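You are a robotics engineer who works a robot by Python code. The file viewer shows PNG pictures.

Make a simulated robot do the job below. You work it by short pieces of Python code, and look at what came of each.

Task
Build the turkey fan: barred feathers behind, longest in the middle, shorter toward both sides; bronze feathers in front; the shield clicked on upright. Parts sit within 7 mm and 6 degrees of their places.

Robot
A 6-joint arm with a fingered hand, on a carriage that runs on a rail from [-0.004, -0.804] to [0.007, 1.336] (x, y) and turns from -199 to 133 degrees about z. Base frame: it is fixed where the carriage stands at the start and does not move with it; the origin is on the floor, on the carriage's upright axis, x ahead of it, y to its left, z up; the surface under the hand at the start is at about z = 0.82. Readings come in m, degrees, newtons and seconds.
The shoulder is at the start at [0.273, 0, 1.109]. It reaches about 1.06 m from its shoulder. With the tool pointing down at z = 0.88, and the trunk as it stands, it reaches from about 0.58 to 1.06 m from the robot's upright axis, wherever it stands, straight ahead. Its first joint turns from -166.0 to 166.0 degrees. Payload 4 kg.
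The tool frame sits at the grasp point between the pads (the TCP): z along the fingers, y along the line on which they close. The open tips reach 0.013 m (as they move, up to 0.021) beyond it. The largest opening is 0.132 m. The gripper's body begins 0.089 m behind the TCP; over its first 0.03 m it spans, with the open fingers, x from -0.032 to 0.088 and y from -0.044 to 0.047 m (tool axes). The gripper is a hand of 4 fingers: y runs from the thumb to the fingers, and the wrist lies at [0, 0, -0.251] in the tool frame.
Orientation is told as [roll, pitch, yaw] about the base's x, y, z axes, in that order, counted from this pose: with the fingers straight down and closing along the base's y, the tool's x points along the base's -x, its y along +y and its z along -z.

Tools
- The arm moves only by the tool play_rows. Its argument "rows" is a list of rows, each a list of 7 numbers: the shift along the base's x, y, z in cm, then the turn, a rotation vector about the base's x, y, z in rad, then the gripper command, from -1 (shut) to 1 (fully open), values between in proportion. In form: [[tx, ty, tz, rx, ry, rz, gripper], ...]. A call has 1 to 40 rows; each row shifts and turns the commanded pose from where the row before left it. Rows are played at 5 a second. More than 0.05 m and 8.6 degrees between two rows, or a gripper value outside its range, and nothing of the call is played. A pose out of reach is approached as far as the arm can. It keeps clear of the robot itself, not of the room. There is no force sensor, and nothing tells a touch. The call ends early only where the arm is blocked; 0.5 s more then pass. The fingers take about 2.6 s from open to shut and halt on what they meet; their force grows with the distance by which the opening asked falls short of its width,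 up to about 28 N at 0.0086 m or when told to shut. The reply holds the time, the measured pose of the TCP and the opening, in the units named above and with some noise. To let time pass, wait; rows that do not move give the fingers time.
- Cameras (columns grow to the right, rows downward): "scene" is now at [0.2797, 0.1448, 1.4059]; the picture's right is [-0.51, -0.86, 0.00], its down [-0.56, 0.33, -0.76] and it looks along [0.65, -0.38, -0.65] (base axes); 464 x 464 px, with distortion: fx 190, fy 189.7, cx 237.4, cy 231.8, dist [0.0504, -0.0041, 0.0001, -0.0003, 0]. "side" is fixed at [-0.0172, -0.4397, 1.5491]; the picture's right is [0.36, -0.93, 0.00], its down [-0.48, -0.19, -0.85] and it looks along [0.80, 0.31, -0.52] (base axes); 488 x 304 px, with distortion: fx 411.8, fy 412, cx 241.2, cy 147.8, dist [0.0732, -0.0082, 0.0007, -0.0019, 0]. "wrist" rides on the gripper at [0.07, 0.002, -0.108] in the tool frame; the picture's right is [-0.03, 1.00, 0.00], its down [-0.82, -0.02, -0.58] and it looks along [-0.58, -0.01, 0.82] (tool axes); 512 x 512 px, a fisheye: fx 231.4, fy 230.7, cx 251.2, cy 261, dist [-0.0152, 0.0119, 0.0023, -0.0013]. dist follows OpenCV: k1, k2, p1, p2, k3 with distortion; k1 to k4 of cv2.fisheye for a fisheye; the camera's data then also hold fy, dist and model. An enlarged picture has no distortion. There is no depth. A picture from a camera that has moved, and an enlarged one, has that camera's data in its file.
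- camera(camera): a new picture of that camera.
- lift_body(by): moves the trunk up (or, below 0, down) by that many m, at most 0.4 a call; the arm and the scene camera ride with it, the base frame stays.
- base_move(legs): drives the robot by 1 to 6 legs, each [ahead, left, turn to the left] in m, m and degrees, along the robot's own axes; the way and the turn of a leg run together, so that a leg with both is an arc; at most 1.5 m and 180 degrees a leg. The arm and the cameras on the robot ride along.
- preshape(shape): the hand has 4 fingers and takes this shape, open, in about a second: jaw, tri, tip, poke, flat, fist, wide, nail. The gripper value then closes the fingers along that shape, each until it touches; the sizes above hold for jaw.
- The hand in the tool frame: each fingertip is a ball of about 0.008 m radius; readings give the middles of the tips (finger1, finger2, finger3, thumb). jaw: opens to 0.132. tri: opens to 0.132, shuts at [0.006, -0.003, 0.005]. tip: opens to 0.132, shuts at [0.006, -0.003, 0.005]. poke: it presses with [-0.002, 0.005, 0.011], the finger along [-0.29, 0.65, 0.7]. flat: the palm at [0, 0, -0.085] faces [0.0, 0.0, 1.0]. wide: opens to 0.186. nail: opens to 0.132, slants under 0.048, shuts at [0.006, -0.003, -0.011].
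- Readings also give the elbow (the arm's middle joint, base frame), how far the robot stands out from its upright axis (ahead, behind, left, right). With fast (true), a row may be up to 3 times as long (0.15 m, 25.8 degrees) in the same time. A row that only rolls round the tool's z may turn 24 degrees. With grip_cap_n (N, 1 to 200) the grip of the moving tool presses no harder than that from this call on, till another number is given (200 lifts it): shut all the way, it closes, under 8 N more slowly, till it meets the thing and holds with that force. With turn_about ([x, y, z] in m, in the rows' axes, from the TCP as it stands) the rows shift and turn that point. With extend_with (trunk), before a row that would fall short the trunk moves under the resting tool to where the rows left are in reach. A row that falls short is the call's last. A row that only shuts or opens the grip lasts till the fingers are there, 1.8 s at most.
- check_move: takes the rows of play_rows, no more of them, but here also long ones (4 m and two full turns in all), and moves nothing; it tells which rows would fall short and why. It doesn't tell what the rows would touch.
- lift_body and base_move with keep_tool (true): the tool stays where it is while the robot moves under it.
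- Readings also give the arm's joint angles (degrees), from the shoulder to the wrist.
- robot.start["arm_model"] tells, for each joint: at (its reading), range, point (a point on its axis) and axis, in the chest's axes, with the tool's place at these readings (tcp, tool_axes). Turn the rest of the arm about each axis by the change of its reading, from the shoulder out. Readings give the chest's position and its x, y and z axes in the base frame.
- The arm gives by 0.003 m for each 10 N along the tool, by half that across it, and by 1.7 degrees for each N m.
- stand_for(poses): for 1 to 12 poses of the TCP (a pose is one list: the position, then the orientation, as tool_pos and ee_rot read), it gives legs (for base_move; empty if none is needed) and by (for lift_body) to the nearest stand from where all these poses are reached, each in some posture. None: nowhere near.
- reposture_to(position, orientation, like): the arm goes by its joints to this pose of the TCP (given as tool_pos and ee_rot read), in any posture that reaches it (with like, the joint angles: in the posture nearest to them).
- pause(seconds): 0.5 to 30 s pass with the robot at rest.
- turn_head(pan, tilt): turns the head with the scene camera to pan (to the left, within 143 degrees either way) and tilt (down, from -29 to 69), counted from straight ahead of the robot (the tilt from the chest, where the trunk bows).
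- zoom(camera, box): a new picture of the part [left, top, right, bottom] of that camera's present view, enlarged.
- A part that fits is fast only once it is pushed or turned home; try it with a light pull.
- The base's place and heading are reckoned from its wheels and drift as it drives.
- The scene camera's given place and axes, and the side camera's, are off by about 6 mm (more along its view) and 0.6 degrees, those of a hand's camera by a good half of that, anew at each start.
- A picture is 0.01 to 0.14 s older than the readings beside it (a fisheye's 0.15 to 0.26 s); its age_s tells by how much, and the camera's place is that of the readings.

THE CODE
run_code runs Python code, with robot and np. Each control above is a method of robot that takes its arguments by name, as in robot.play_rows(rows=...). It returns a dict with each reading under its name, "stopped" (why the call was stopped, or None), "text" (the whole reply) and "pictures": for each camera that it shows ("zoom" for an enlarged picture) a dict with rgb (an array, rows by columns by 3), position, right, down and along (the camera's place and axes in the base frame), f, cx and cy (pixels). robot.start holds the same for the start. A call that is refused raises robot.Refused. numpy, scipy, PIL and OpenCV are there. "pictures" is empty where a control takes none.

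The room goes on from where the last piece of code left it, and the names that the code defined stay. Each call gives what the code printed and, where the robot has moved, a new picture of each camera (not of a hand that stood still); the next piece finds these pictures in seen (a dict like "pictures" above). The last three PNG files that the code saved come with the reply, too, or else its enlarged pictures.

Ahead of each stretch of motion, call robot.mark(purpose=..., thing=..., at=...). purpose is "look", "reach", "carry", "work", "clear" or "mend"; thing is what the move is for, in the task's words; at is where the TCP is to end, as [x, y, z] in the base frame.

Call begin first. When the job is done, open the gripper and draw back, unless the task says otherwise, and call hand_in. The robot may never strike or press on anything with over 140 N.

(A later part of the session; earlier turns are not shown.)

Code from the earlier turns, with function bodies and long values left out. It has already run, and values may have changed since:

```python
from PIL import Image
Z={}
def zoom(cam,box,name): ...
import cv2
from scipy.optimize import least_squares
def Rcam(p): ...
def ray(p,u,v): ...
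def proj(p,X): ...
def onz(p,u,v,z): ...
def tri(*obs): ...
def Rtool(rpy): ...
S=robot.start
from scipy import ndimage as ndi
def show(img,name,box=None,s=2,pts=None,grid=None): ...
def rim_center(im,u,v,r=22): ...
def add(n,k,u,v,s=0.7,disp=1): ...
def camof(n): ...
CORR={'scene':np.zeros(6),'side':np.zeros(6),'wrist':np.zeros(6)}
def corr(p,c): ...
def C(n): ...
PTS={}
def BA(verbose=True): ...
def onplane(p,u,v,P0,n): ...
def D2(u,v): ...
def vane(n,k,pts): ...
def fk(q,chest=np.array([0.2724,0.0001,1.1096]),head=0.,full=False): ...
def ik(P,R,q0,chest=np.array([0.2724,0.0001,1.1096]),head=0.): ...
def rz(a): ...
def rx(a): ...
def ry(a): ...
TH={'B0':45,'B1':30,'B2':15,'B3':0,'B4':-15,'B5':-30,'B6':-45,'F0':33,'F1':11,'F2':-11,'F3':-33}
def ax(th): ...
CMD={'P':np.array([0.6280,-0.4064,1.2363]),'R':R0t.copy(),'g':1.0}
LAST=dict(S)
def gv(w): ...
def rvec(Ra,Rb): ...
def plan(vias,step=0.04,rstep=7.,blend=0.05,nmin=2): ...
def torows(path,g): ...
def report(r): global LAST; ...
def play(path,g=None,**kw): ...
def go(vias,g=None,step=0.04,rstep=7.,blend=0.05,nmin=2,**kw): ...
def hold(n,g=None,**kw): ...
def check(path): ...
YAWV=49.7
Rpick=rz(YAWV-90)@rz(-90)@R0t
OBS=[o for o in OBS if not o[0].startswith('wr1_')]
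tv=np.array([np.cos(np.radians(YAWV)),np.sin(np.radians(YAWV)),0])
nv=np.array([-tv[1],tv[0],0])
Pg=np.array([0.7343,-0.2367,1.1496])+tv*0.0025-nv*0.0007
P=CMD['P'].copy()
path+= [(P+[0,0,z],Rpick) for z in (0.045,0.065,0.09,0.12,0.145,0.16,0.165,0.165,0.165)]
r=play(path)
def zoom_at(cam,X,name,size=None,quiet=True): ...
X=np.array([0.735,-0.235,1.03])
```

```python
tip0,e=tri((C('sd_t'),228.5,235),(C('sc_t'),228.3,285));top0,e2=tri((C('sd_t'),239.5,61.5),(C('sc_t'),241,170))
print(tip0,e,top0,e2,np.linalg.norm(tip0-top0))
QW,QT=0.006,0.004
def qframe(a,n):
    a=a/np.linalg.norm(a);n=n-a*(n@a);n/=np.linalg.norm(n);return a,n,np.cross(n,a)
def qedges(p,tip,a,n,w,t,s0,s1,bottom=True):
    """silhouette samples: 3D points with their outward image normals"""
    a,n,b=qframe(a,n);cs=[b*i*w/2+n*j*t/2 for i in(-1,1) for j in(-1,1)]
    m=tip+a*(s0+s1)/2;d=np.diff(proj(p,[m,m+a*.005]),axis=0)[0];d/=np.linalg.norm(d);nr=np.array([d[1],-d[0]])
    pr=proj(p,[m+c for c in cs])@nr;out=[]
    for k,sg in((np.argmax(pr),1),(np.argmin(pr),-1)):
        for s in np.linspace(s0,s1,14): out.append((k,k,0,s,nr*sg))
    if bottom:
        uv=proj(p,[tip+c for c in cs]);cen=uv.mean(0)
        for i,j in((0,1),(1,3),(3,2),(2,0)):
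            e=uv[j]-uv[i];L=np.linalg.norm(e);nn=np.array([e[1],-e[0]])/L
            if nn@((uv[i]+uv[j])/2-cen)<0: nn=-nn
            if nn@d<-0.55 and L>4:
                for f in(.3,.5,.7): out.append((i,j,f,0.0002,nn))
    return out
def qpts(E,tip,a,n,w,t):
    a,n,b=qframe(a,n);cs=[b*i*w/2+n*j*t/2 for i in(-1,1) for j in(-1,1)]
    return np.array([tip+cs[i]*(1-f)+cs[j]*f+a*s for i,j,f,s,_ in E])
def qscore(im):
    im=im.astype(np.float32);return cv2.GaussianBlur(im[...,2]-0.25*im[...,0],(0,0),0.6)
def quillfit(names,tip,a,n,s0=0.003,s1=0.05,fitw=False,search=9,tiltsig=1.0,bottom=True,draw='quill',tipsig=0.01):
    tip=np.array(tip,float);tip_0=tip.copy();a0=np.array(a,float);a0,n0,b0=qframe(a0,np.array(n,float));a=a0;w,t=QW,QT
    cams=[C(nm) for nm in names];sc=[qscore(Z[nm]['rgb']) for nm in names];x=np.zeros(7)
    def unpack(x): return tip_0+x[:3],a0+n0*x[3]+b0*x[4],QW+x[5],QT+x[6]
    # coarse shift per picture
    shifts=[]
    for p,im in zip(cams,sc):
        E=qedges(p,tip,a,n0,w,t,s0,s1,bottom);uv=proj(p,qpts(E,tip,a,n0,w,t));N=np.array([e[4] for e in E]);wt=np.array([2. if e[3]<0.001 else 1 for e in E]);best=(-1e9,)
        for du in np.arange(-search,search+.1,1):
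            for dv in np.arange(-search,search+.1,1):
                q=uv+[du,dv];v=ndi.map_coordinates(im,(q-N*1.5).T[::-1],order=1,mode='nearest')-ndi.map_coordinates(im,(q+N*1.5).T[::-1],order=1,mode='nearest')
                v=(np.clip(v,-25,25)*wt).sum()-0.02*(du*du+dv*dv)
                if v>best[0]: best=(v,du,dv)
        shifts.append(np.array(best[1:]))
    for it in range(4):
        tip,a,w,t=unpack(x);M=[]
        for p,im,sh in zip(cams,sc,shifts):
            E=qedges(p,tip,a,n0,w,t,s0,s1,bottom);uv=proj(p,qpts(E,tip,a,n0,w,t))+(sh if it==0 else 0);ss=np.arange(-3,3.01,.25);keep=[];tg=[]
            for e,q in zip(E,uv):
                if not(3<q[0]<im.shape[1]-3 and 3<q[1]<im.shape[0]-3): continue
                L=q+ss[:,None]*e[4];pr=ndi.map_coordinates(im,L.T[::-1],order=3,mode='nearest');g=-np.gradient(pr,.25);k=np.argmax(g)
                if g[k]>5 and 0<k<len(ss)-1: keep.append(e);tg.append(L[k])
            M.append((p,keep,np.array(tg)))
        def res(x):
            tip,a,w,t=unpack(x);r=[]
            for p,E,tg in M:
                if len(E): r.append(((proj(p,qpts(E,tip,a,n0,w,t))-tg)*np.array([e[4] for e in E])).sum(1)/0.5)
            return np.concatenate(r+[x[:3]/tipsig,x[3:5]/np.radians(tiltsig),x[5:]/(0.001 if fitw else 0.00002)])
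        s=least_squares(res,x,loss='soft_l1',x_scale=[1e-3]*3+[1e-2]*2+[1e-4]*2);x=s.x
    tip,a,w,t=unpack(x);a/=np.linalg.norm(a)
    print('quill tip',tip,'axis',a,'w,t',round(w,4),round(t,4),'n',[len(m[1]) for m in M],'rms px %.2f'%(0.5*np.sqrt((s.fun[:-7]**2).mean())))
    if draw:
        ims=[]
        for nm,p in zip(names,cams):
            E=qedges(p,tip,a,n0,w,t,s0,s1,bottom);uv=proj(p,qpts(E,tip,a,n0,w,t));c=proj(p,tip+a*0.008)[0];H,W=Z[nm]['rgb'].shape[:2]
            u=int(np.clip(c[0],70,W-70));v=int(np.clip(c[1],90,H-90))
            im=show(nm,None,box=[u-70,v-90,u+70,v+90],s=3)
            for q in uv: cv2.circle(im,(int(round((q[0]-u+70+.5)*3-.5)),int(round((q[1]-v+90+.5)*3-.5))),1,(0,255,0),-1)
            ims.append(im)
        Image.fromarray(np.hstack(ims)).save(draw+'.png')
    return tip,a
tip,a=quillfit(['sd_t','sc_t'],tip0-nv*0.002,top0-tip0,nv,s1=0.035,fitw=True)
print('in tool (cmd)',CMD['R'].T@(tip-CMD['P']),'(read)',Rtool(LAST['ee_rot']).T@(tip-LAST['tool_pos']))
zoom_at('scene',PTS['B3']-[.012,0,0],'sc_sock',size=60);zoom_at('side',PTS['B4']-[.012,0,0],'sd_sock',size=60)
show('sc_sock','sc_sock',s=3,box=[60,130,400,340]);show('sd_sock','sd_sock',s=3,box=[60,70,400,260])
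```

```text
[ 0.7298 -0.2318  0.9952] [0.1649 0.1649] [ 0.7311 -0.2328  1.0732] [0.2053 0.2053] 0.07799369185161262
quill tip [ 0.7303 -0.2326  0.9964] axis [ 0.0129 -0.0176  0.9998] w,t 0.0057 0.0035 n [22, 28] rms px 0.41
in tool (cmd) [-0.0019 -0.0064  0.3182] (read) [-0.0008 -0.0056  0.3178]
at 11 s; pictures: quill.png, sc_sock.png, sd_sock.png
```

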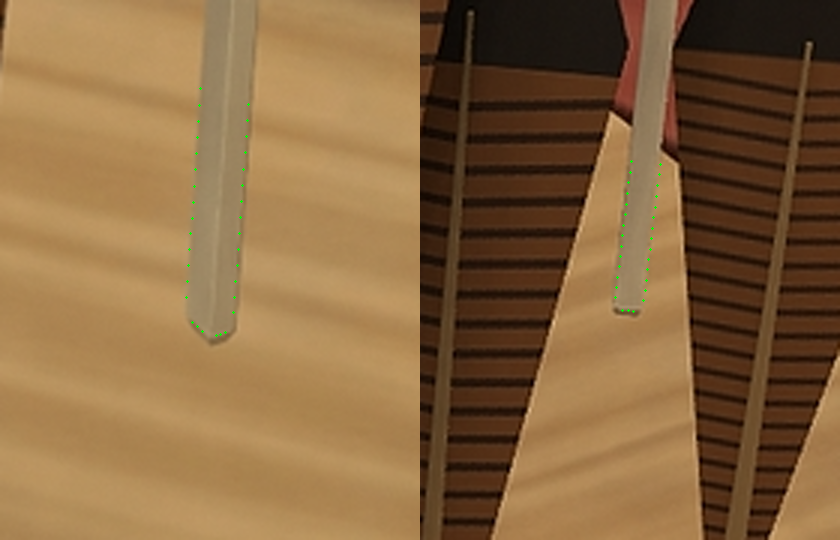

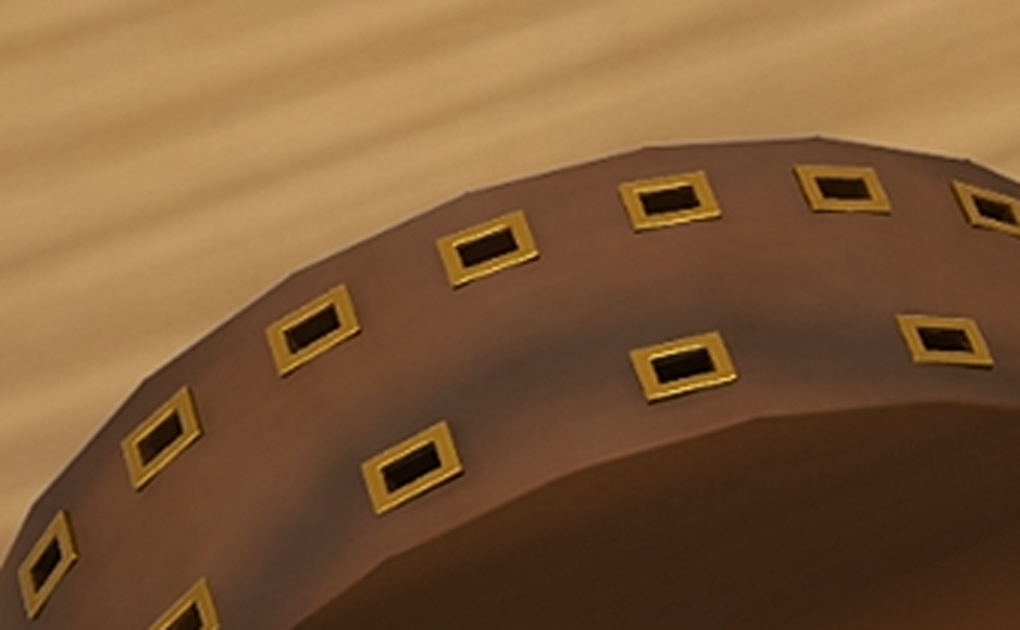

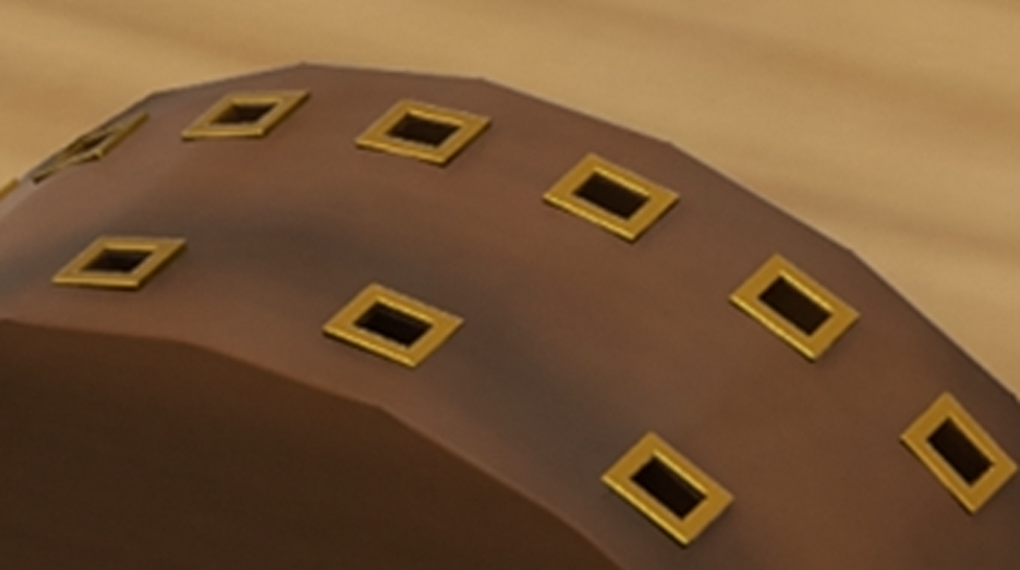

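```python
def DD(u,v,ox,oy,s): return (u+.5)/s-.5+ox,(v+.5)/s-.5+oy
for nm,ox,oy,k,cs in [('sc_sock',60,130,'B3',[(436,237),(521,211),(538,254),(454,287),(455,244),(509,227),(519,251),(465,269)]),('sd_sock',60,70,'B5',[(730,298),(777,254),(859,314),(814,359),(757,298),(780,277),(832,314),(809,335)])]:
    a_=ax(TH[k]);tt=np.cross(a_,[1,0,0])
    for c in cs:
        X=onplane(C(nm),*DD(*c,ox,oy,3),PTS[k],a_)-PTS[k];print(k,round(X[0]*1000,2),round(X@tt*1000,2))
def fit_sockets():
    ob=[o for o in OBS if o[1] in TH];cams={o[0]:C(o[0]) for o in ob}
    def model(x,k):
        th={'B0':3*x[5],'B1':2*x[5],'B2':x[5],'B3':0,'B4':-x[5],'B5':-2*x[5],'B6':-3*x[5],'F0':x[7],'F1':x[6],'F2':-x[6],'F3':-x[7]}[k]
        return x[:3]+rz(x[9])@(ax(th)*x[3]+[-x[4] if k[0]=='F' else 0,0,0])
    def res(x): return np.concatenate([(proj(cams[n],model(x,k))[0]-(u,v))/s for n,k,u,v,s in ob]+[[x[8]]])
    s=least_squares(res,[.7513,.1504,.8836,.09,.032,15,11,33,0,0.],x_scale=[1e-3]*5+[1]*5)
    print('sock fit',s.x,'rms',np.sqrt((s.fun**2).mean()))
    return s.x,{k:model(s.x,k) for k in TH}
SX,SOCK=fit_sockets()
for k in SOCK: print(k,SOCK[k],(PTS[k]-SOCK[k])*1000 if k in PTS else '')
print('face yaw',np.degrees(np.arctan2(-(PTS['bFL']-PTS['bFR'])[0],(PTS['bFL']-PTS['bFR'])[1])))
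```

```text
B3 5.58 5.36
B3 4.67 -5.52
B3 -4.39 -5.58
B3 -4.77 5.37
B3 3.01 3.48
B3 2.51 -3.44
B3 -2.57 -3.54
B3 -2.24 3.38
B5 -4.49 5.48
B5 4.88 5.43
B5 4.82 -5.52
B5 -4.5 -5.63
B5 -2.15 3.45
B5 2.37 3.38
B5 2.46 -3.47
B5 -2.07 -3.37
sock fit [ 0.7513  0.1504  0.8838  0.0897  0.0318 14.9638 10.9794 32.9495  0.     -0.4102] rms 0.3800643259704366
B0 [0.7518 0.2137 0.9474] 
B1 [0.7516 0.1951 0.9616] 
B2 [0.7515 0.1736 0.9705] [0.0083 0.0563 0.0135]
B3 [0.7513 0.1504 0.9736] [-0.0256  0.0225  0.0256]
B4 [0.7512 0.1272 0.9705] [-0.0816 -0.0281  0.0486]
B5 [0.751  0.1056 0.9616] [-0.0633 -0.0379 -0.0273]
B6 [0.7509 0.0871 0.9474] [ 0.2223  0.1535 -0.2009]
F0 [0.7198 0.1994 0.9591] 
F1 [0.7196 0.1677 0.9719] [ 0.0425  0.007  -0.0703]
F2 [0.7194 0.1335 0.9719] [-0.1903 -0.1094  0.1142]
F3 [0.7191 0.1018 0.9591] [ 0.0285 -0.0419  0.0137]
face yaw -0.01961804611125953
at 11 s; pictures: none, as the robot has not moved
```

```python
BYAW=-0.25
def sock(k): 
    a=rz(BYAW)@ax(TH[k]);return SOCK[k],a,rz(BYAW)@np.array([-1.,0,0])
G={}
def setgrasp(tip_t,root_t,n_t=(0,-1,0)):
    a,n,b=qframe(np.array(root_t)-tip_t,np.array(n_t,float));G['tip']=np.array(tip_t);G['F']=np.stack([a,n,b],1)
def pose_for(k,h,off=np.zeros(3)):
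    c,a,n=sock(k);a,n,b=qframe(a,n);R=np.stack([a,n,b],1)@G['F'].T
    return c+a*h+off-R@G['tip'],R
print(Rpick.T@nv)
setgrasp(np.array([-0.0013,-0.006,0.318]),[0,0.0004,0.004])
P1,R1=pose_for('B3',0.008);print(P1,R1)
P=CMD['P'].copy()
path=plan([(P+tv*0.095,Rpick),(np.array([0.797,-0.06,1.32]),rz(12)@Rpick),(P1+[0,0,0.018],R1),(P1,R1)],blend=[0.03,0.06,0.02],step=0.035)
path+=[path[-1]]*2
print(len(path));r=play(path)
def look(k,size=(60,55),**kw):
    c,a,n=sock(k)
    zoom_at('side',c+a*0.012,'sd_t',size=size[0]);zoom_at('scene',c+a*0.012,'sc_t',size=size[1])
    Pm,Rm=np.array(LAST['tool_pos']),Rtool(LAST['ee_rot'])
    tip,aa=quillfit(['sd_t','sc_t'],Pm+Rm@G['tip'],Rm@G['F'][:,0],Rm@G['F'][:,1],**kw)
    a,n,b=qframe(a,n);d=(tip-c)*1000
    print('tip rel socket mm: height %.2f  front %.2f  side %.2f'%(d@a,d@n,d@b),' tilt deg front %.2f side %.2f'%(np.degrees(aa@n),np.degrees(aa@b)),' b=',b)
    print('tip in tool',Rm.T@(tip-Pm))
    return tip,aa
tip,aa=look('B3',s1=0.04,search=14)
```

```text
[ 0. -1.  0.]
[0.7508 0.1504 1.2996] [[ 0.0043  0.9998  0.0204]
 [ 1.     -0.0044  0.0041]
 [ 0.0041  0.0204 -0.9998]]
17
t=14.3 stop None pos [0.7494, 0.1472, 1.2983] err mm [-1.4 -3.2 -1.3] rot err [ 0.06 -0.33 -0.16] w 0.0003 q [-17.3, 10.6, 0.0, 80.7, -0.1, 87.2, 17.7]
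quill tip [0.7524 0.1462 0.9818] axis [-0.0006  0.0008  1.    ] w,t 0.006 0.004 n [27, 27] rms px 0.46
tip rel socket mm: height 8.20  front -1.12  side -4.19  tilt deg front 0.04 side 0.05  b= [ 0.0044  1.     -0.    ]
tip in tool [-0.0026 -0.0053  0.3165]
at 14 s; pictures: scene, wrist, side, quill.png
```

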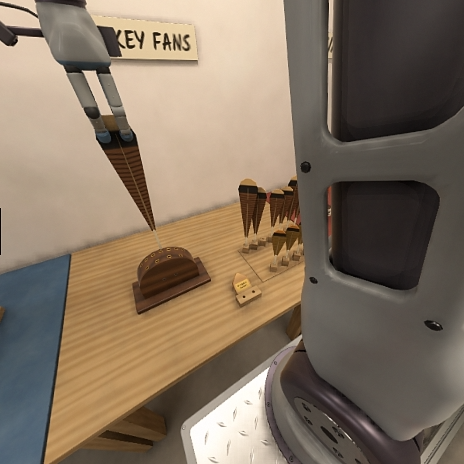

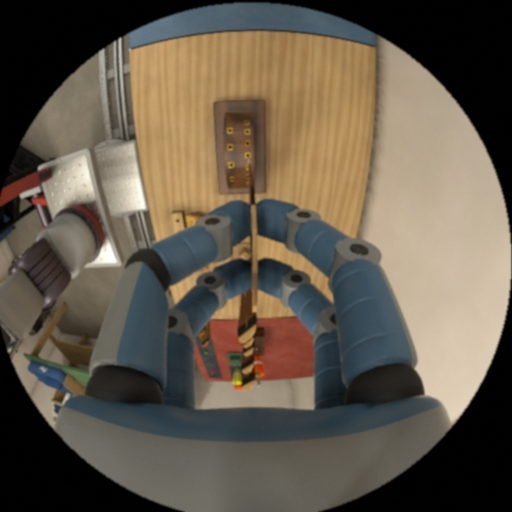

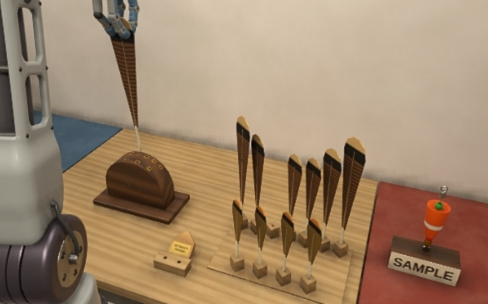

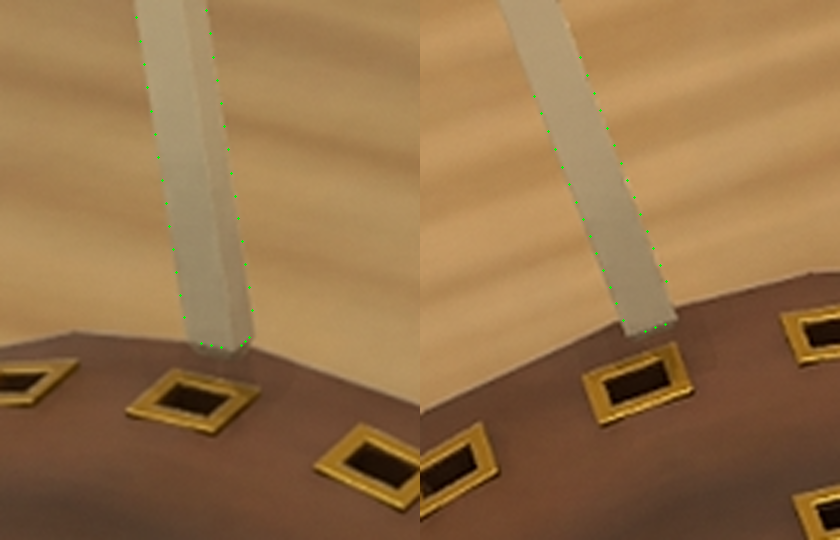

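```python
QW,QT=0.0058,0.0036
def nudge(d,n=2,settle=2,g=None,**kw):
    P=CMD['P'].copy();R=CMD['R']
    return play([(P+np.array(d)*(i+1)/n,R) for i in range(n)]+[(P+np.array(d),R)]*settle,g,**kw)
c,a,n=sock('B3')
nudge(c+a*0.004-tip)
tip,aa=look('B3',s1=0.04,search=10)
zoom_at('wrist',c,'wr_t',size=60)
show('wr_t','wr_t',s=1,pts=proj(C('wr_t'),[SOCK[k] for k in SOCK]+[tip]));
```

```text
t=15.2 stop None pos [0.7501, 0.1532, 1.295] err mm [ 0.4 -1.4 -0.4] rot err [ 0.26 -0.23 -0.16] w 0.0003 q [-17.8, 10.7, 0.0, 81.2, -0.1, 86.7, 18.2]
quill tip [0.7522 0.1509 0.9783] axis [ 0.0012 -0.0057  1.    ] w,t 0.0058 0.0036 n [25, 29] rms px 0.64
tip rel socket mm: height 4.72  front -0.86  side 0.49  tilt deg front -0.07 side -0.33  b= [ 0.0044  1.     -0.    ]
tip in tool [-0.0051 -0.0056  0.3167]
at 15 s; pictures: scene, wrist, side, quill.png, wr_t.png
```

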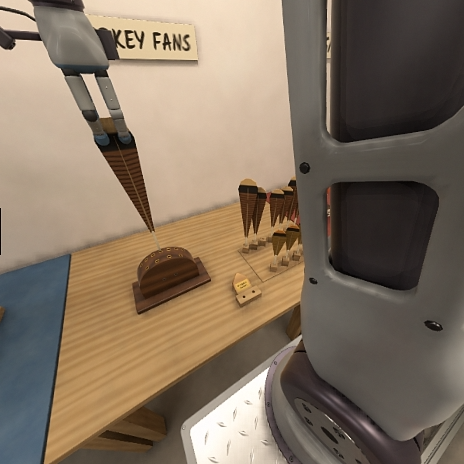

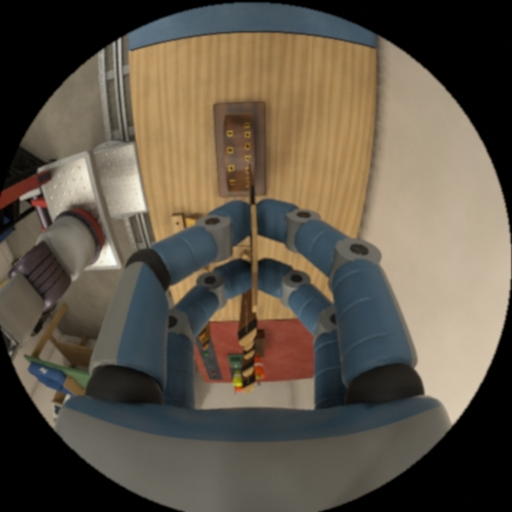

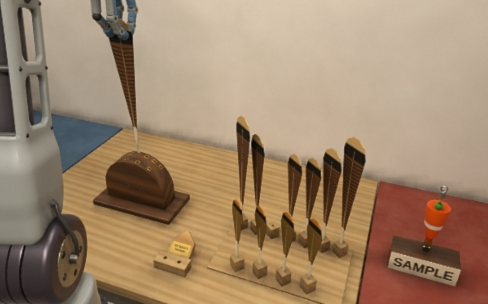

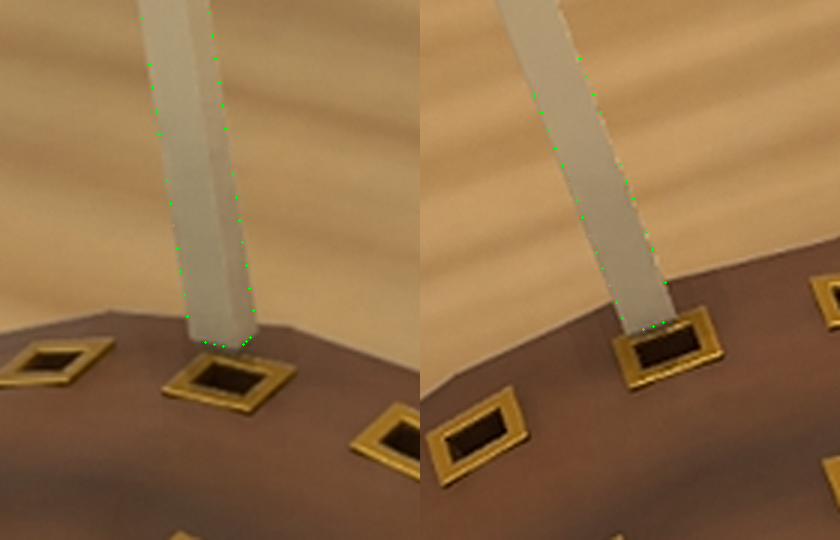

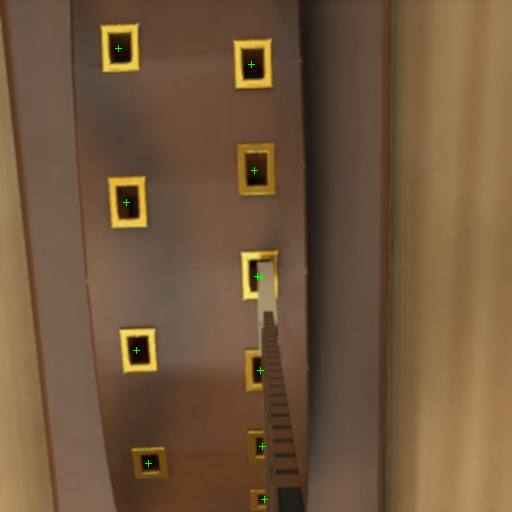

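```python
def rim_samples(k):
    c,a,n=sock(k);a,n,b=qframe(a,n);hb,hn=0.00445,0.0035
    mid=[];out=[];inn=[]
    for f in np.linspace(-1,1,7):
        for sg in(-1,1):
            mid+=[c+b*hb*f+n*hn*sg,c+b*hb*sg+n*hn*f]
            out+=[c+b*hb*f+n*(hn+.0021)*sg,c+b*(hb+.0021)*sg+n*hn*f]
            inn+=[c+b*hb*f*.55+n*(hn-.0021)*sg,c+b*(hb-.0021)*sg+n*hn*f*.4]
    return np.array(mid),np.array(out),np.array(inn)
def localfix(nm,keys,search=10,verbose=True):
    p=C(nm);im=Z[nm]['rgb'].astype(np.float32);g=cv2.GaussianBlur(im[...,1]-im[...,2],(0,0),0.7);H,W=g.shape
    Ms=[]
    for k in keys:
        c,a,n=sock(k);d=p['position']-c;d/=np.linalg.norm(d);u,v=proj(p,c)[0]
        if d@a>0.3 and 25<u<W-25 and 25<v<H-25: Ms.append([proj(p,x) for x in rim_samples(k)])
    if not Ms: print(nm,'no rims');return
    m,o,i=[np.concatenate([M[j] for M in Ms]) for j in range(3)]
    f=lambda q:ndi.map_coordinates(g,q.T[::-1],order=1,mode='nearest')
    sc=lambda s:(f(m+s)-0.5*f(o+s)-0.5*f(i+s)).mean()
    best=max(((sc(np.array([du,dv])),du,dv) for du in np.arange(-search,search+.1,1) for dv in np.arange(-search,search+.1,1)))
    # centroid of the peak
    gs=np.arange(-2.5,2.51,.25);V=np.array([[sc(np.array([best[1]+du,best[2]+dv])) for du in gs] for dv in gs]);w=np.clip(V-0.8*V.max(),0,None)
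    sh=np.array([best[1]+(w.sum(0)*gs).sum()/w.sum(),best[2]+(w.sum(1)*gs).sum()/w.sum()])
    Z[nm]=dict(Z[nm]);Z[nm]['cx']+=sh[0];Z[nm]['cy']+=sh[1]
    if verbose: print(nm,'rims',len(Ms),'shift',sh.round(2),'score %.0f'%best[0],end=' | ')
    return sh
def look(k,size=(60,55,60),cams=('side','scene','wrist'),guess=None,s1=0.04,search=14,**kw):
    c,a,n=sock(k);names=[]
    near=sorted(SOCK,key=lambda q:np.linalg.norm(SOCK[q]-c))[1:8]
    for cam,sz in zip(('side','scene','wrist'),size):
        if cam not in cams: continue
        nm={'side':'sd_t','scene':'sc_t','wrist':'wr_t'}[cam];zoom_at(cam,c+a*0.008+n*0.006,nm,size=sz);localfix(nm,near,search=14 if cam=='wrist' else 5);names.append(nm)
    print()
    Pm,Rm=CMD['P'],CMD['R']
    tip,aa=quillfit(names,Pm+Rm@G['tip'] if guess is None else guess,Rm@G['F'][:,0],Rm@G['F'][:,1],s1=s1,search=search,**kw)
    a,n,b=qframe(a,n);d=(tip-c)*1000
    print('tip rel socket mm: height %.2f  front %.2f  side %.2f'%(d@a,d@n,d@b),' tilt deg front %.2f side %.2f'%(np.degrees(aa@n),np.degrees(aa@b)),' b=',b.round(2))
    print('tip in tool(cmd)',Rm.T@(tip-Pm))
    return tip,aa
tip,aa=look('B3',guess=tip,tiltsig=0.3)
```

```text
sd_t rims 5 shift [-0.04  0.55] score 48 | sc_t rims 7 shift [-0.2  -0.25] score 53 | wr_t rims 7 shift [ 1.9 -0.7] score 78 | 
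quill tip [0.7526 0.1511 0.9782] axis [-0.0029 -0.0104  0.9999] w,t 0.0058 0.0041 n [26, 28, 30] rms px 0.75
tip rel socket mm: height 4.70  front -1.23  side 0.70  tilt deg front 0.16 side -0.60  b= [ 0.  1. -0.]
tip in tool(cmd) [-0.0048 -0.0036  0.3171]
at 15 s; pictures: quill.png
```

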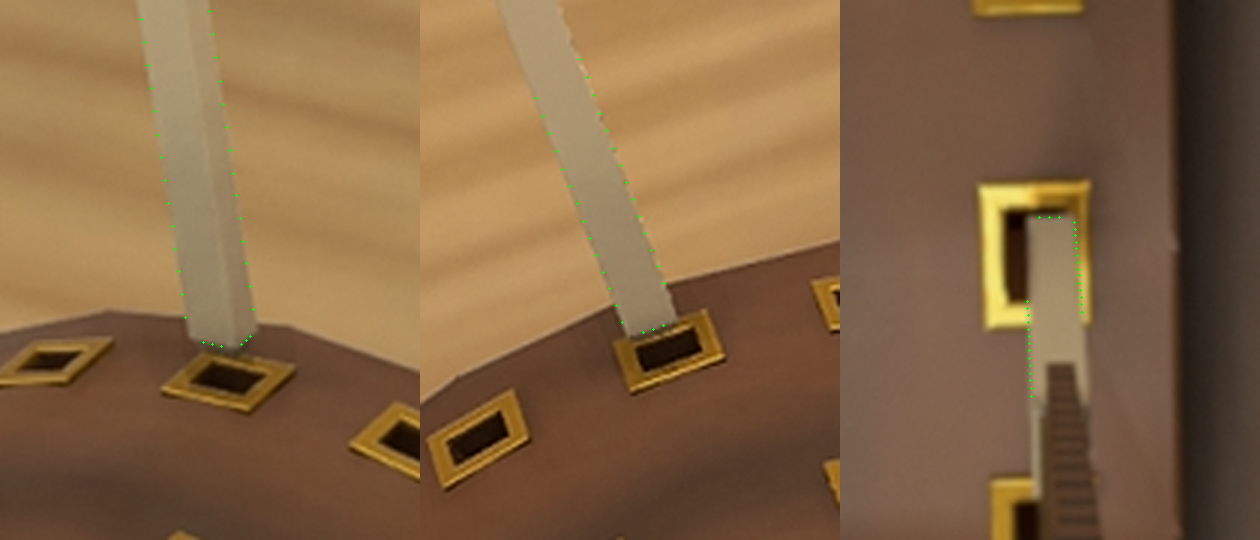

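```python
QW,QT=0.0059,0.004
nudge([-0.0013,-0.0005,-0.0025])
tip,aa=look('B3',guess=c+a*0.002,tiltsig=0.3,search=8)
```

```text
t=16.1 stop None pos [0.7488, 0.1519, 1.293] err mm [ 0.4 -2.2  0.1] rot err [ 0.26 -0.23 -0.16] w 0.0003 q [-17.7, 10.4, 0.0, 81.9, -0.1, 86.2, 18.1]
sd_t rims 5 shift [-0.04  0.54] score 47 | sc_t rims 7 shift [-0.15 -0.14] score 53 | wr_t rims 7 shift [  6.21 -10.85] score 77 | 
quill tip [0.7506 0.1499 0.9752] axis [-0.0056 -0.0077  1.    ] w,t 0.0059 0.0041 n [22, 28, 28] rms px 0.72
tip rel socket mm: height 1.68  front 0.74  side -0.49  tilt deg front 0.32 side -0.44  b= [ 0.  1. -0.]
tip in tool(cmd) [-0.0055 -0.0043  0.3176]
at 16 s; pictures: scene, wrist, side, quill.png
```

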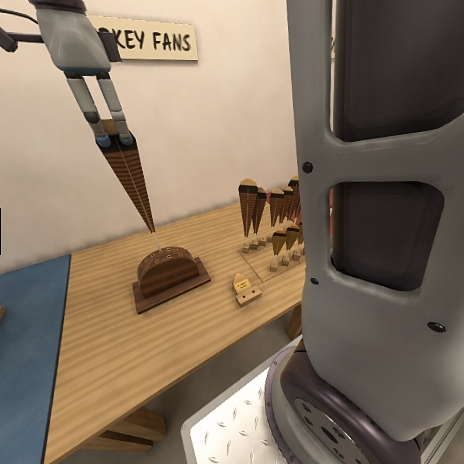

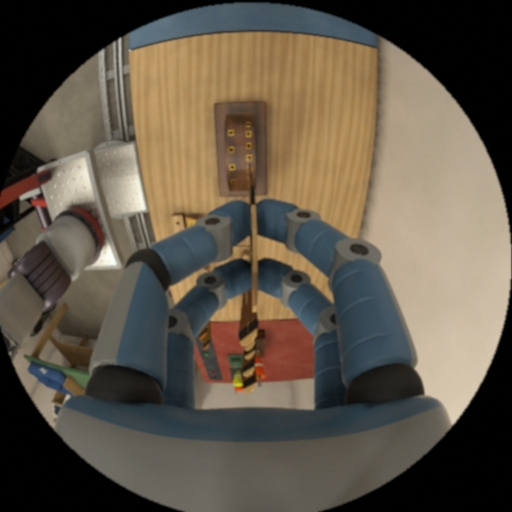

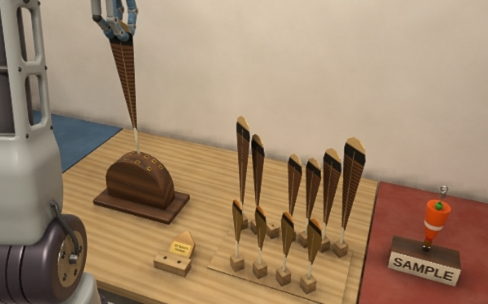

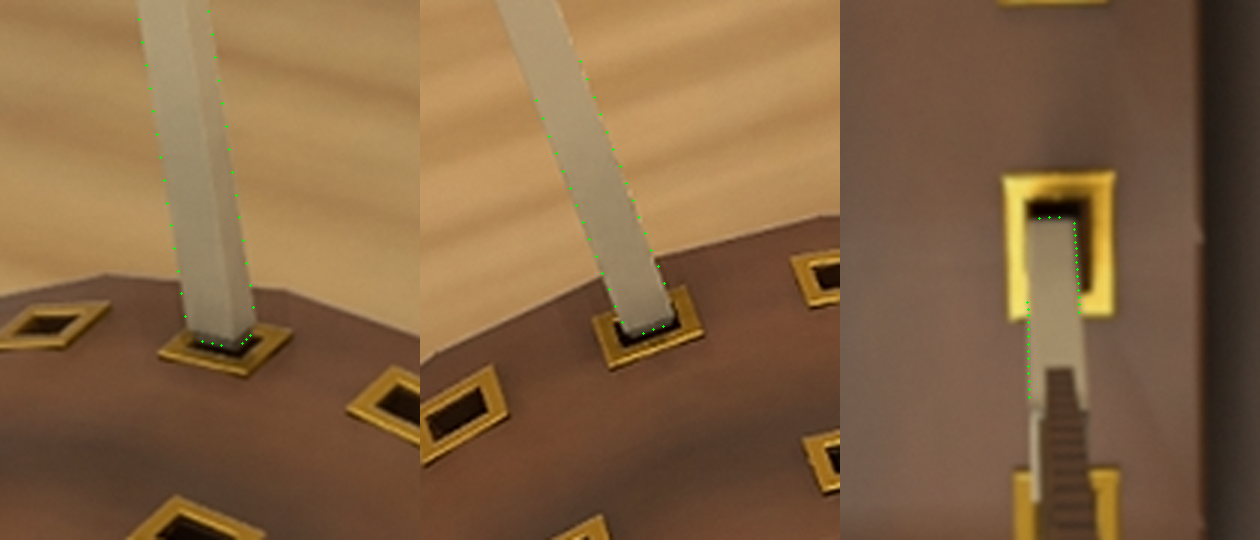

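```python
robot.mark(purpose='work',thing='longest barred feather',at=(CMD['P']-[0,0,0.03]).tolist())
P=CMD['P'].copy();R=CMD['R']
r=play([(P+[0.0004,0.0003,-z],R) for z in(0.0015,0.003,0.0045,0.006,0.006,0.006)]);print(r['fingertips'])
def qtop(k,guess_h,size=(75,70),draw='qtop'):
    """height of the quill's upper end over the socket mouth"""
    c,a,n=sock(k);X=c+a*(guess_h+0.078)
    zoom_at('side',c+a*0.035,'sd_t',size=size[0]);zoom_at('scene',c+a*0.035,'sc_t',size=size[1]);hs=[];ims=[]
    for nm in('sc_t','sd_t'):
        p=C(nm);im=qscore(Z[nm]['rgb']);B=cv2.GaussianBlur(Z[nm]['rgb'][...,2].astype(np.float32),(0,0),0.6);ss=np.arange(0.03,0.1,0.0001)
        b=np.cross(n,a);best=None
        for o in np.arange(-0.003,0.0031,0.001):
            uv=proj(p,c+n*0.002+b*o+ss[:,None]*a);pr=ndi.map_coordinates(B,uv.T[::-1],order=1,mode='nearest');g=pr[:-24]-pr[24:];j=np.argmax(g)
            top=np.nonzero(g>0.9*g[j])[0];top=top[np.abs(top-j)<25]
            if best is None or g[j]>best[0]: best=(g[j],ss[int(top.mean())+12],o)
        hs.append(best[1]);u,v=proj(p,c+a*0.035)[0];H,W=im.shape;u=int(np.clip(u,130,W-130));v=int(np.clip(v,150,H-150))
        ims.append(show(nm,None,box=[u-130,v-150,u+130,v+150],s=2,pts=proj(p,[c+n*0.002+a*best[1]])))
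    Image.fromarray(np.hstack(ims)).save(draw+'.png')
    print('quill top over mouth (scene, side) mm',np.round(np.array(hs)*1000,1),'-> depth',np.round(78-np.array(hs)*1000,1));return hs
qtop('B3',-0.005)
```

```text
t=17.4 stop None pos [0.749, 0.1529, 1.2862] err mm [ 0.2 -1.5 -0.7] rot err [ 0.26 -0.23 -0.16] w 0.0003 q [-17.9, 10.3, 0.0, 82.9, -0.1, 85.3, 18.3]
[[0.0181, 0.0068, 0.0043], [-0.0173, 0.0043, 0.0035], [-0.0178, -0.0061, 0.0036], [0.0176, -0.0055, 0.004]]
quill top over mouth (scene, side) mm [73.8 74.1] -> depth [4.2 3.9]
at 17 s; pictures: scene, wrist, side, qtop.png
```

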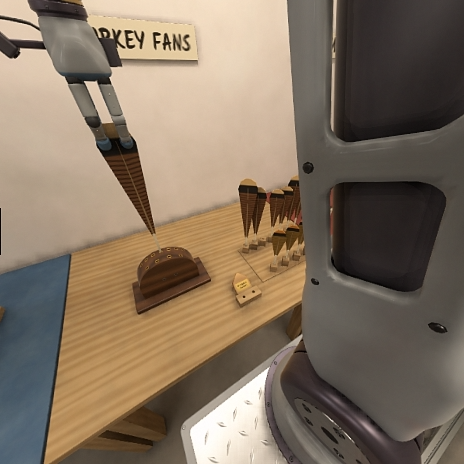

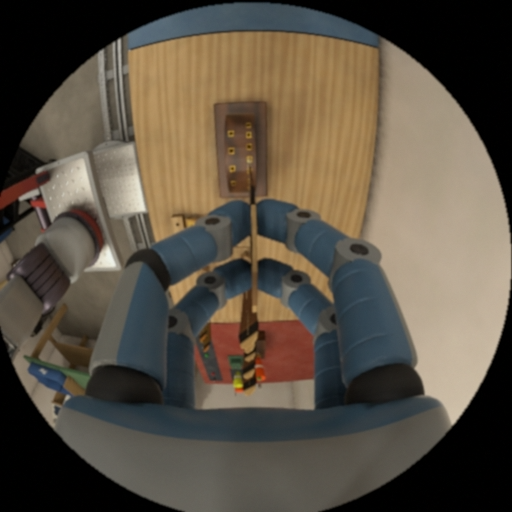

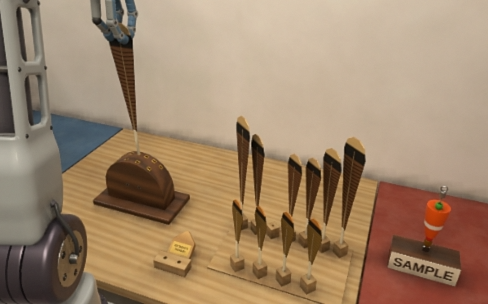

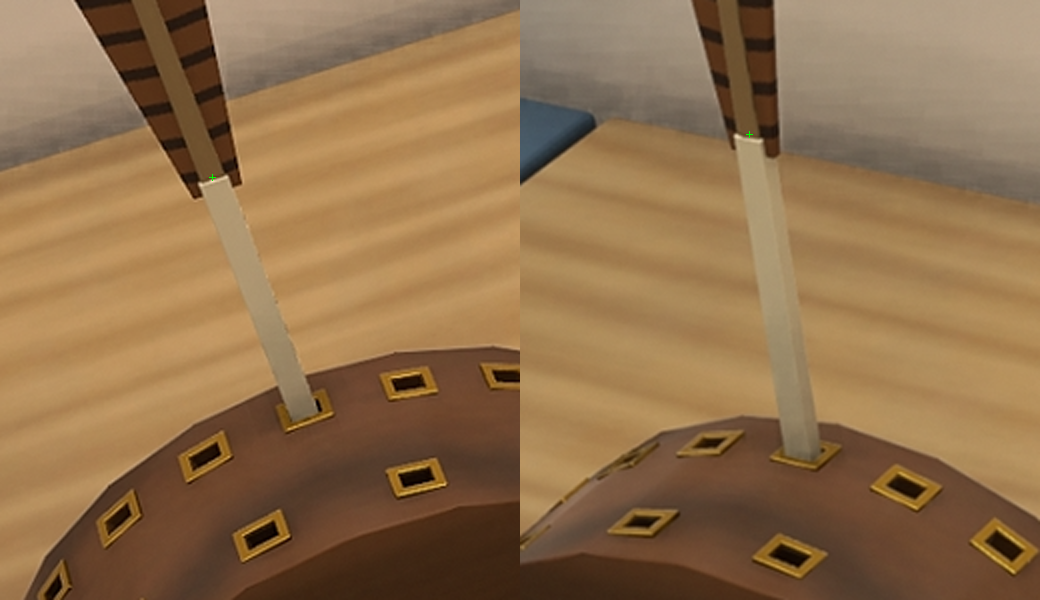

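```python
tip,aa=look('B3',guess=c-a*0.005,tiltsig=0.5,search=6,s0=0.012,s1=0.05,bottom=False,tipsig=0.002)
zoom('scene',[85,115,150,180],'sc_u');zoom('wrist',[200,170,310,320],'wr_u')
```

```text
sd_t rims 5 shift [-0.01  0.55] score 47 | sc_t rims 7 shift [-0.19 -0.26] score 53 | wr_t rims 7 shift [ 5.88 -3.04] score 80 | 
quill tip [0.751  0.1506 0.9701] axis [-0.0049 -0.0039  1.    ] w,t 0.0059 0.004 n [15, 25, 23] rms px 0.57
tip rel socket mm: height -3.46  front 0.35  side 0.21  tilt deg front 0.28 side -0.22  b= [ 0.  1. -0.]
tip in tool(cmd) [-0.0051 -0.0043  0.3168]
sc_u (464, 464, 3) {'position': array([0.2797, 0.1448, 1.4059]), 'right': array([-0.5071, -0.8619,  0.    ]), 'down': array([-0.5611,  0.3301, -0.7591]), 'along': array([ 0.6543, -0.3849, -0.651 ]), 'f': 1385.0, 'cx': 1079.9, 'cy': 830.1, 'age_s': 0.044}
wr_u (512, 512, 3) {'position': array([0.7476, 0.222 , 1.3939]), 'right': array([ 0.9992, -0.0317,  0.0262]), 'down': array([-0.041 , -0.8189,  0.5724]), 'along': array([ 0.0034, -0.573 , -0.8196]), 'f': 735.8, 'cx': 242.2, 'cy': 314.6, 'age_s': 0.237}
at 17 s; pictures: quill.png, sc_u.png, wr_u.png
```

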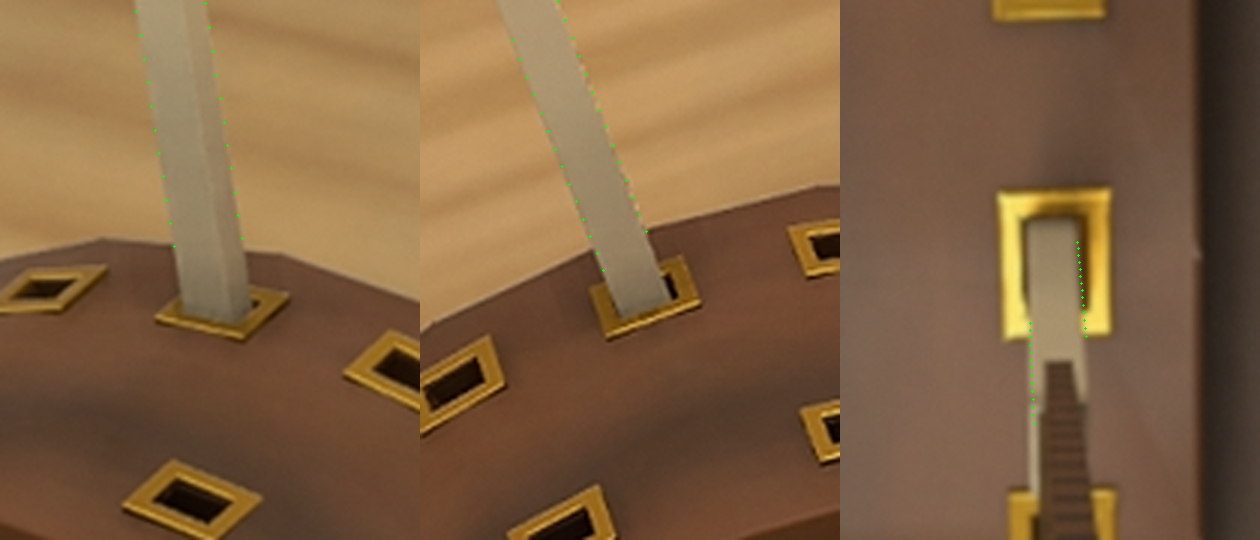

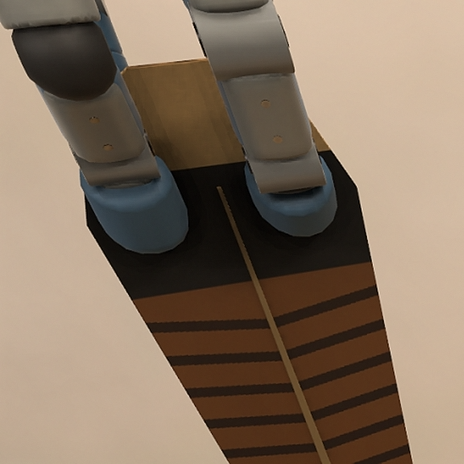

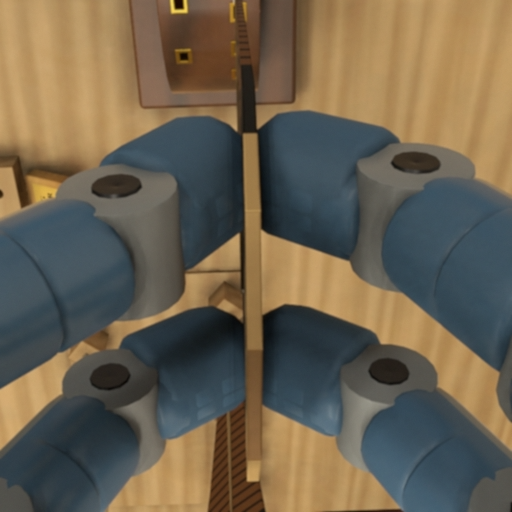

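```python
P=CMD['P'].copy();R=CMD['R']
r=play([(P+[0,0,-z],R) for z in(0.002,0.005,0.009,0.013,0.017,0.020,0.022,0.023,0.023,0.023)]);print(r['fingertips'])
qtop('B3',-0.028)
```

```text
t=19.5 stop None pos [0.7502, 0.1543, 1.2634] err mm [ 1.4 -0.1 -0.5] rot err [ 0.06 -0.13 -0.16] w 0.0003 q [-18.0, 10.5, 0.0, 86.3, -0.2, 81.8, 18.4]
[[0.0181, 0.0068, 0.0043], [-0.0173, 0.0043, 0.0035], [-0.0178, -0.0061, 0.0036], [0.0176, -0.0055, 0.004]]
quill top over mouth (scene, side) mm [50.4 50.3] -> depth [27.6 27.7]
at 20 s; pictures: scene, wrist, side, qtop.png
```

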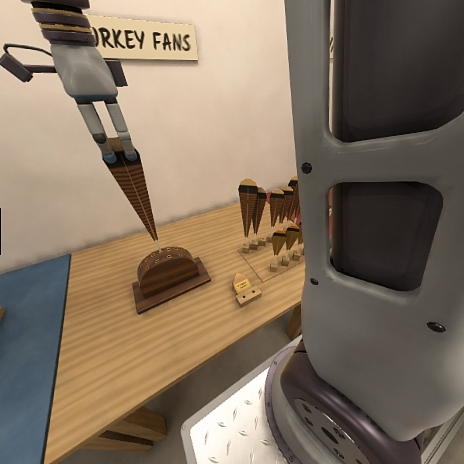

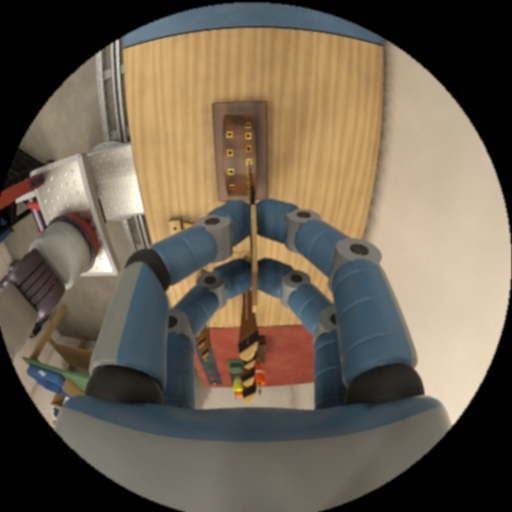

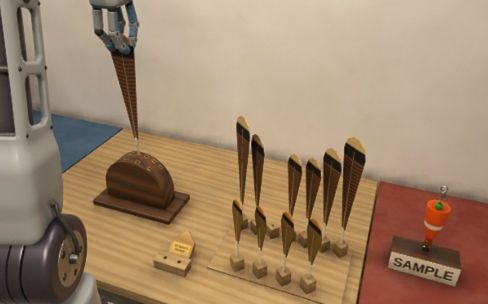

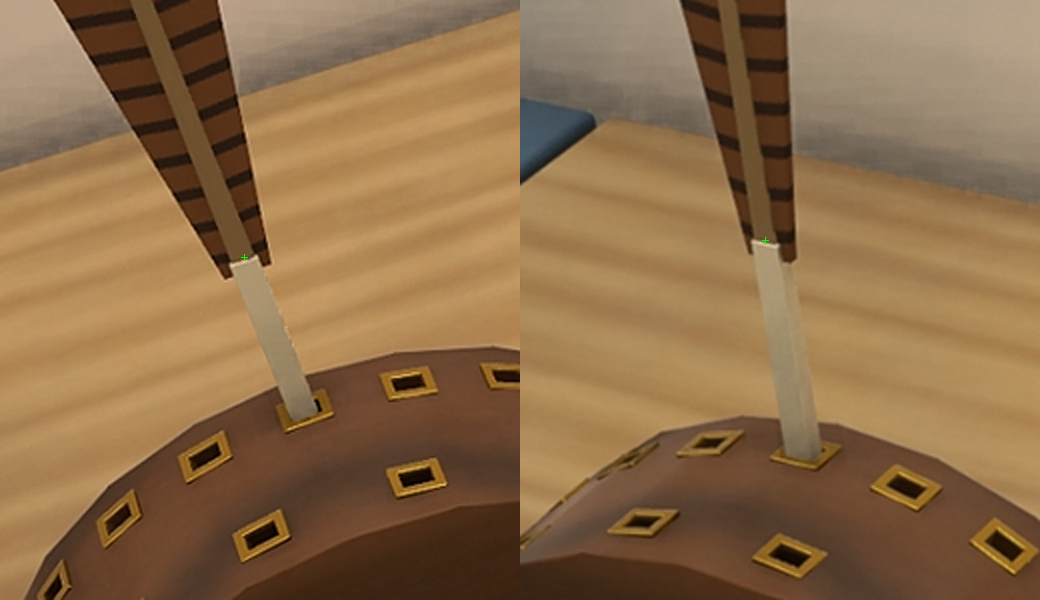

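```python
P=CMD['P'].copy();R=CMD['R']
r=play([(P+[0,0,-z],R) for z in(0.002,0.004,0.006,0.006,0.006)]);print(r['fingertips'])
qtop('B3',-0.03)
```

```text
t=20.6 stop None pos [0.7506, 0.1542, 1.2567] err mm [ 1.8 -0.2 -1.2] rot err [ 0.06 -0.13 -0.16] w 0.0002 q [-18.0, 10.6, 0.0, 87.1, -0.2, 80.9, 18.4]
[[0.0181, 0.0068, 0.0043], [-0.0173, 0.0043, 0.0035], [-0.0178, -0.0061, 0.0036], [0.0176, -0.0055, 0.004]]
quill top over mouth (scene, side) mm [44.8 44.5] -> depth [33.2 33.5]
at 21 s; pictures: scene, wrist, side, qtop.png
```

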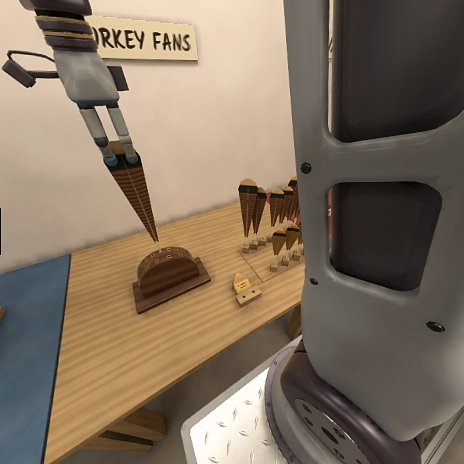

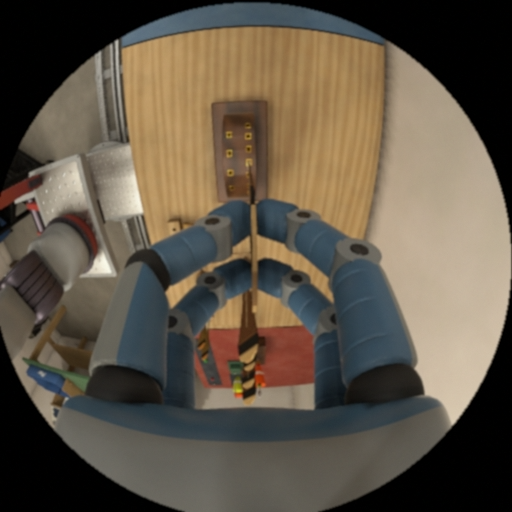

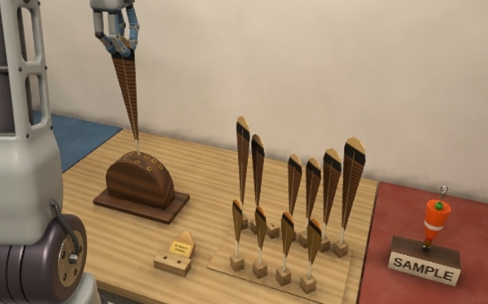

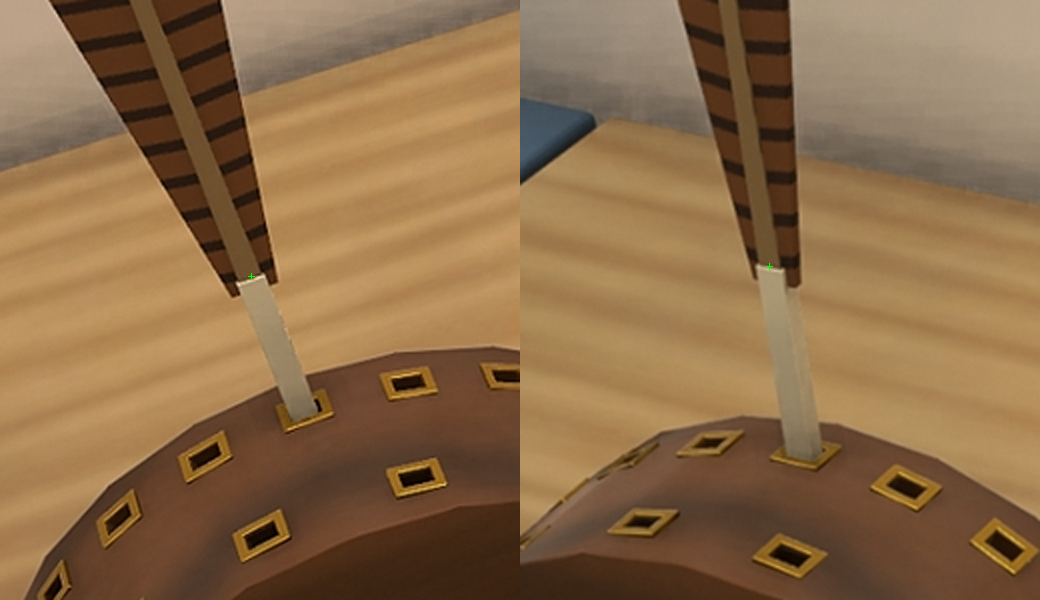

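```python
P=CMD['P'].copy();R=CMD['R']
r=play([(P+[0,0,-z],R) for z in(0.002,0.0045,0.007,0.007,0.007)]);print(r['fingertips'])
qtop('B3',-0.03)
```

```text
t=21.7 stop None pos [0.7468, 0.1538, 1.2564] err mm [-2.  -0.6  5.5] rot err [ 0.06 -0.43 -0.06] w 0.0001 q [-18.1, 10.4, 0.0, 87.5, -0.2, 80.5, 18.6]
[[0.0181, 0.0068, 0.0043], [-0.0173, 0.0043, 0.0035], [-0.0178, -0.0061, 0.0036], [0.0176, -0.0055, 0.004]]
quill top over mouth (scene, side) mm [44.5 44.3] -> depth [33.5 33.7]
at 22 s; pictures: scene, wrist, side, qtop.png
```

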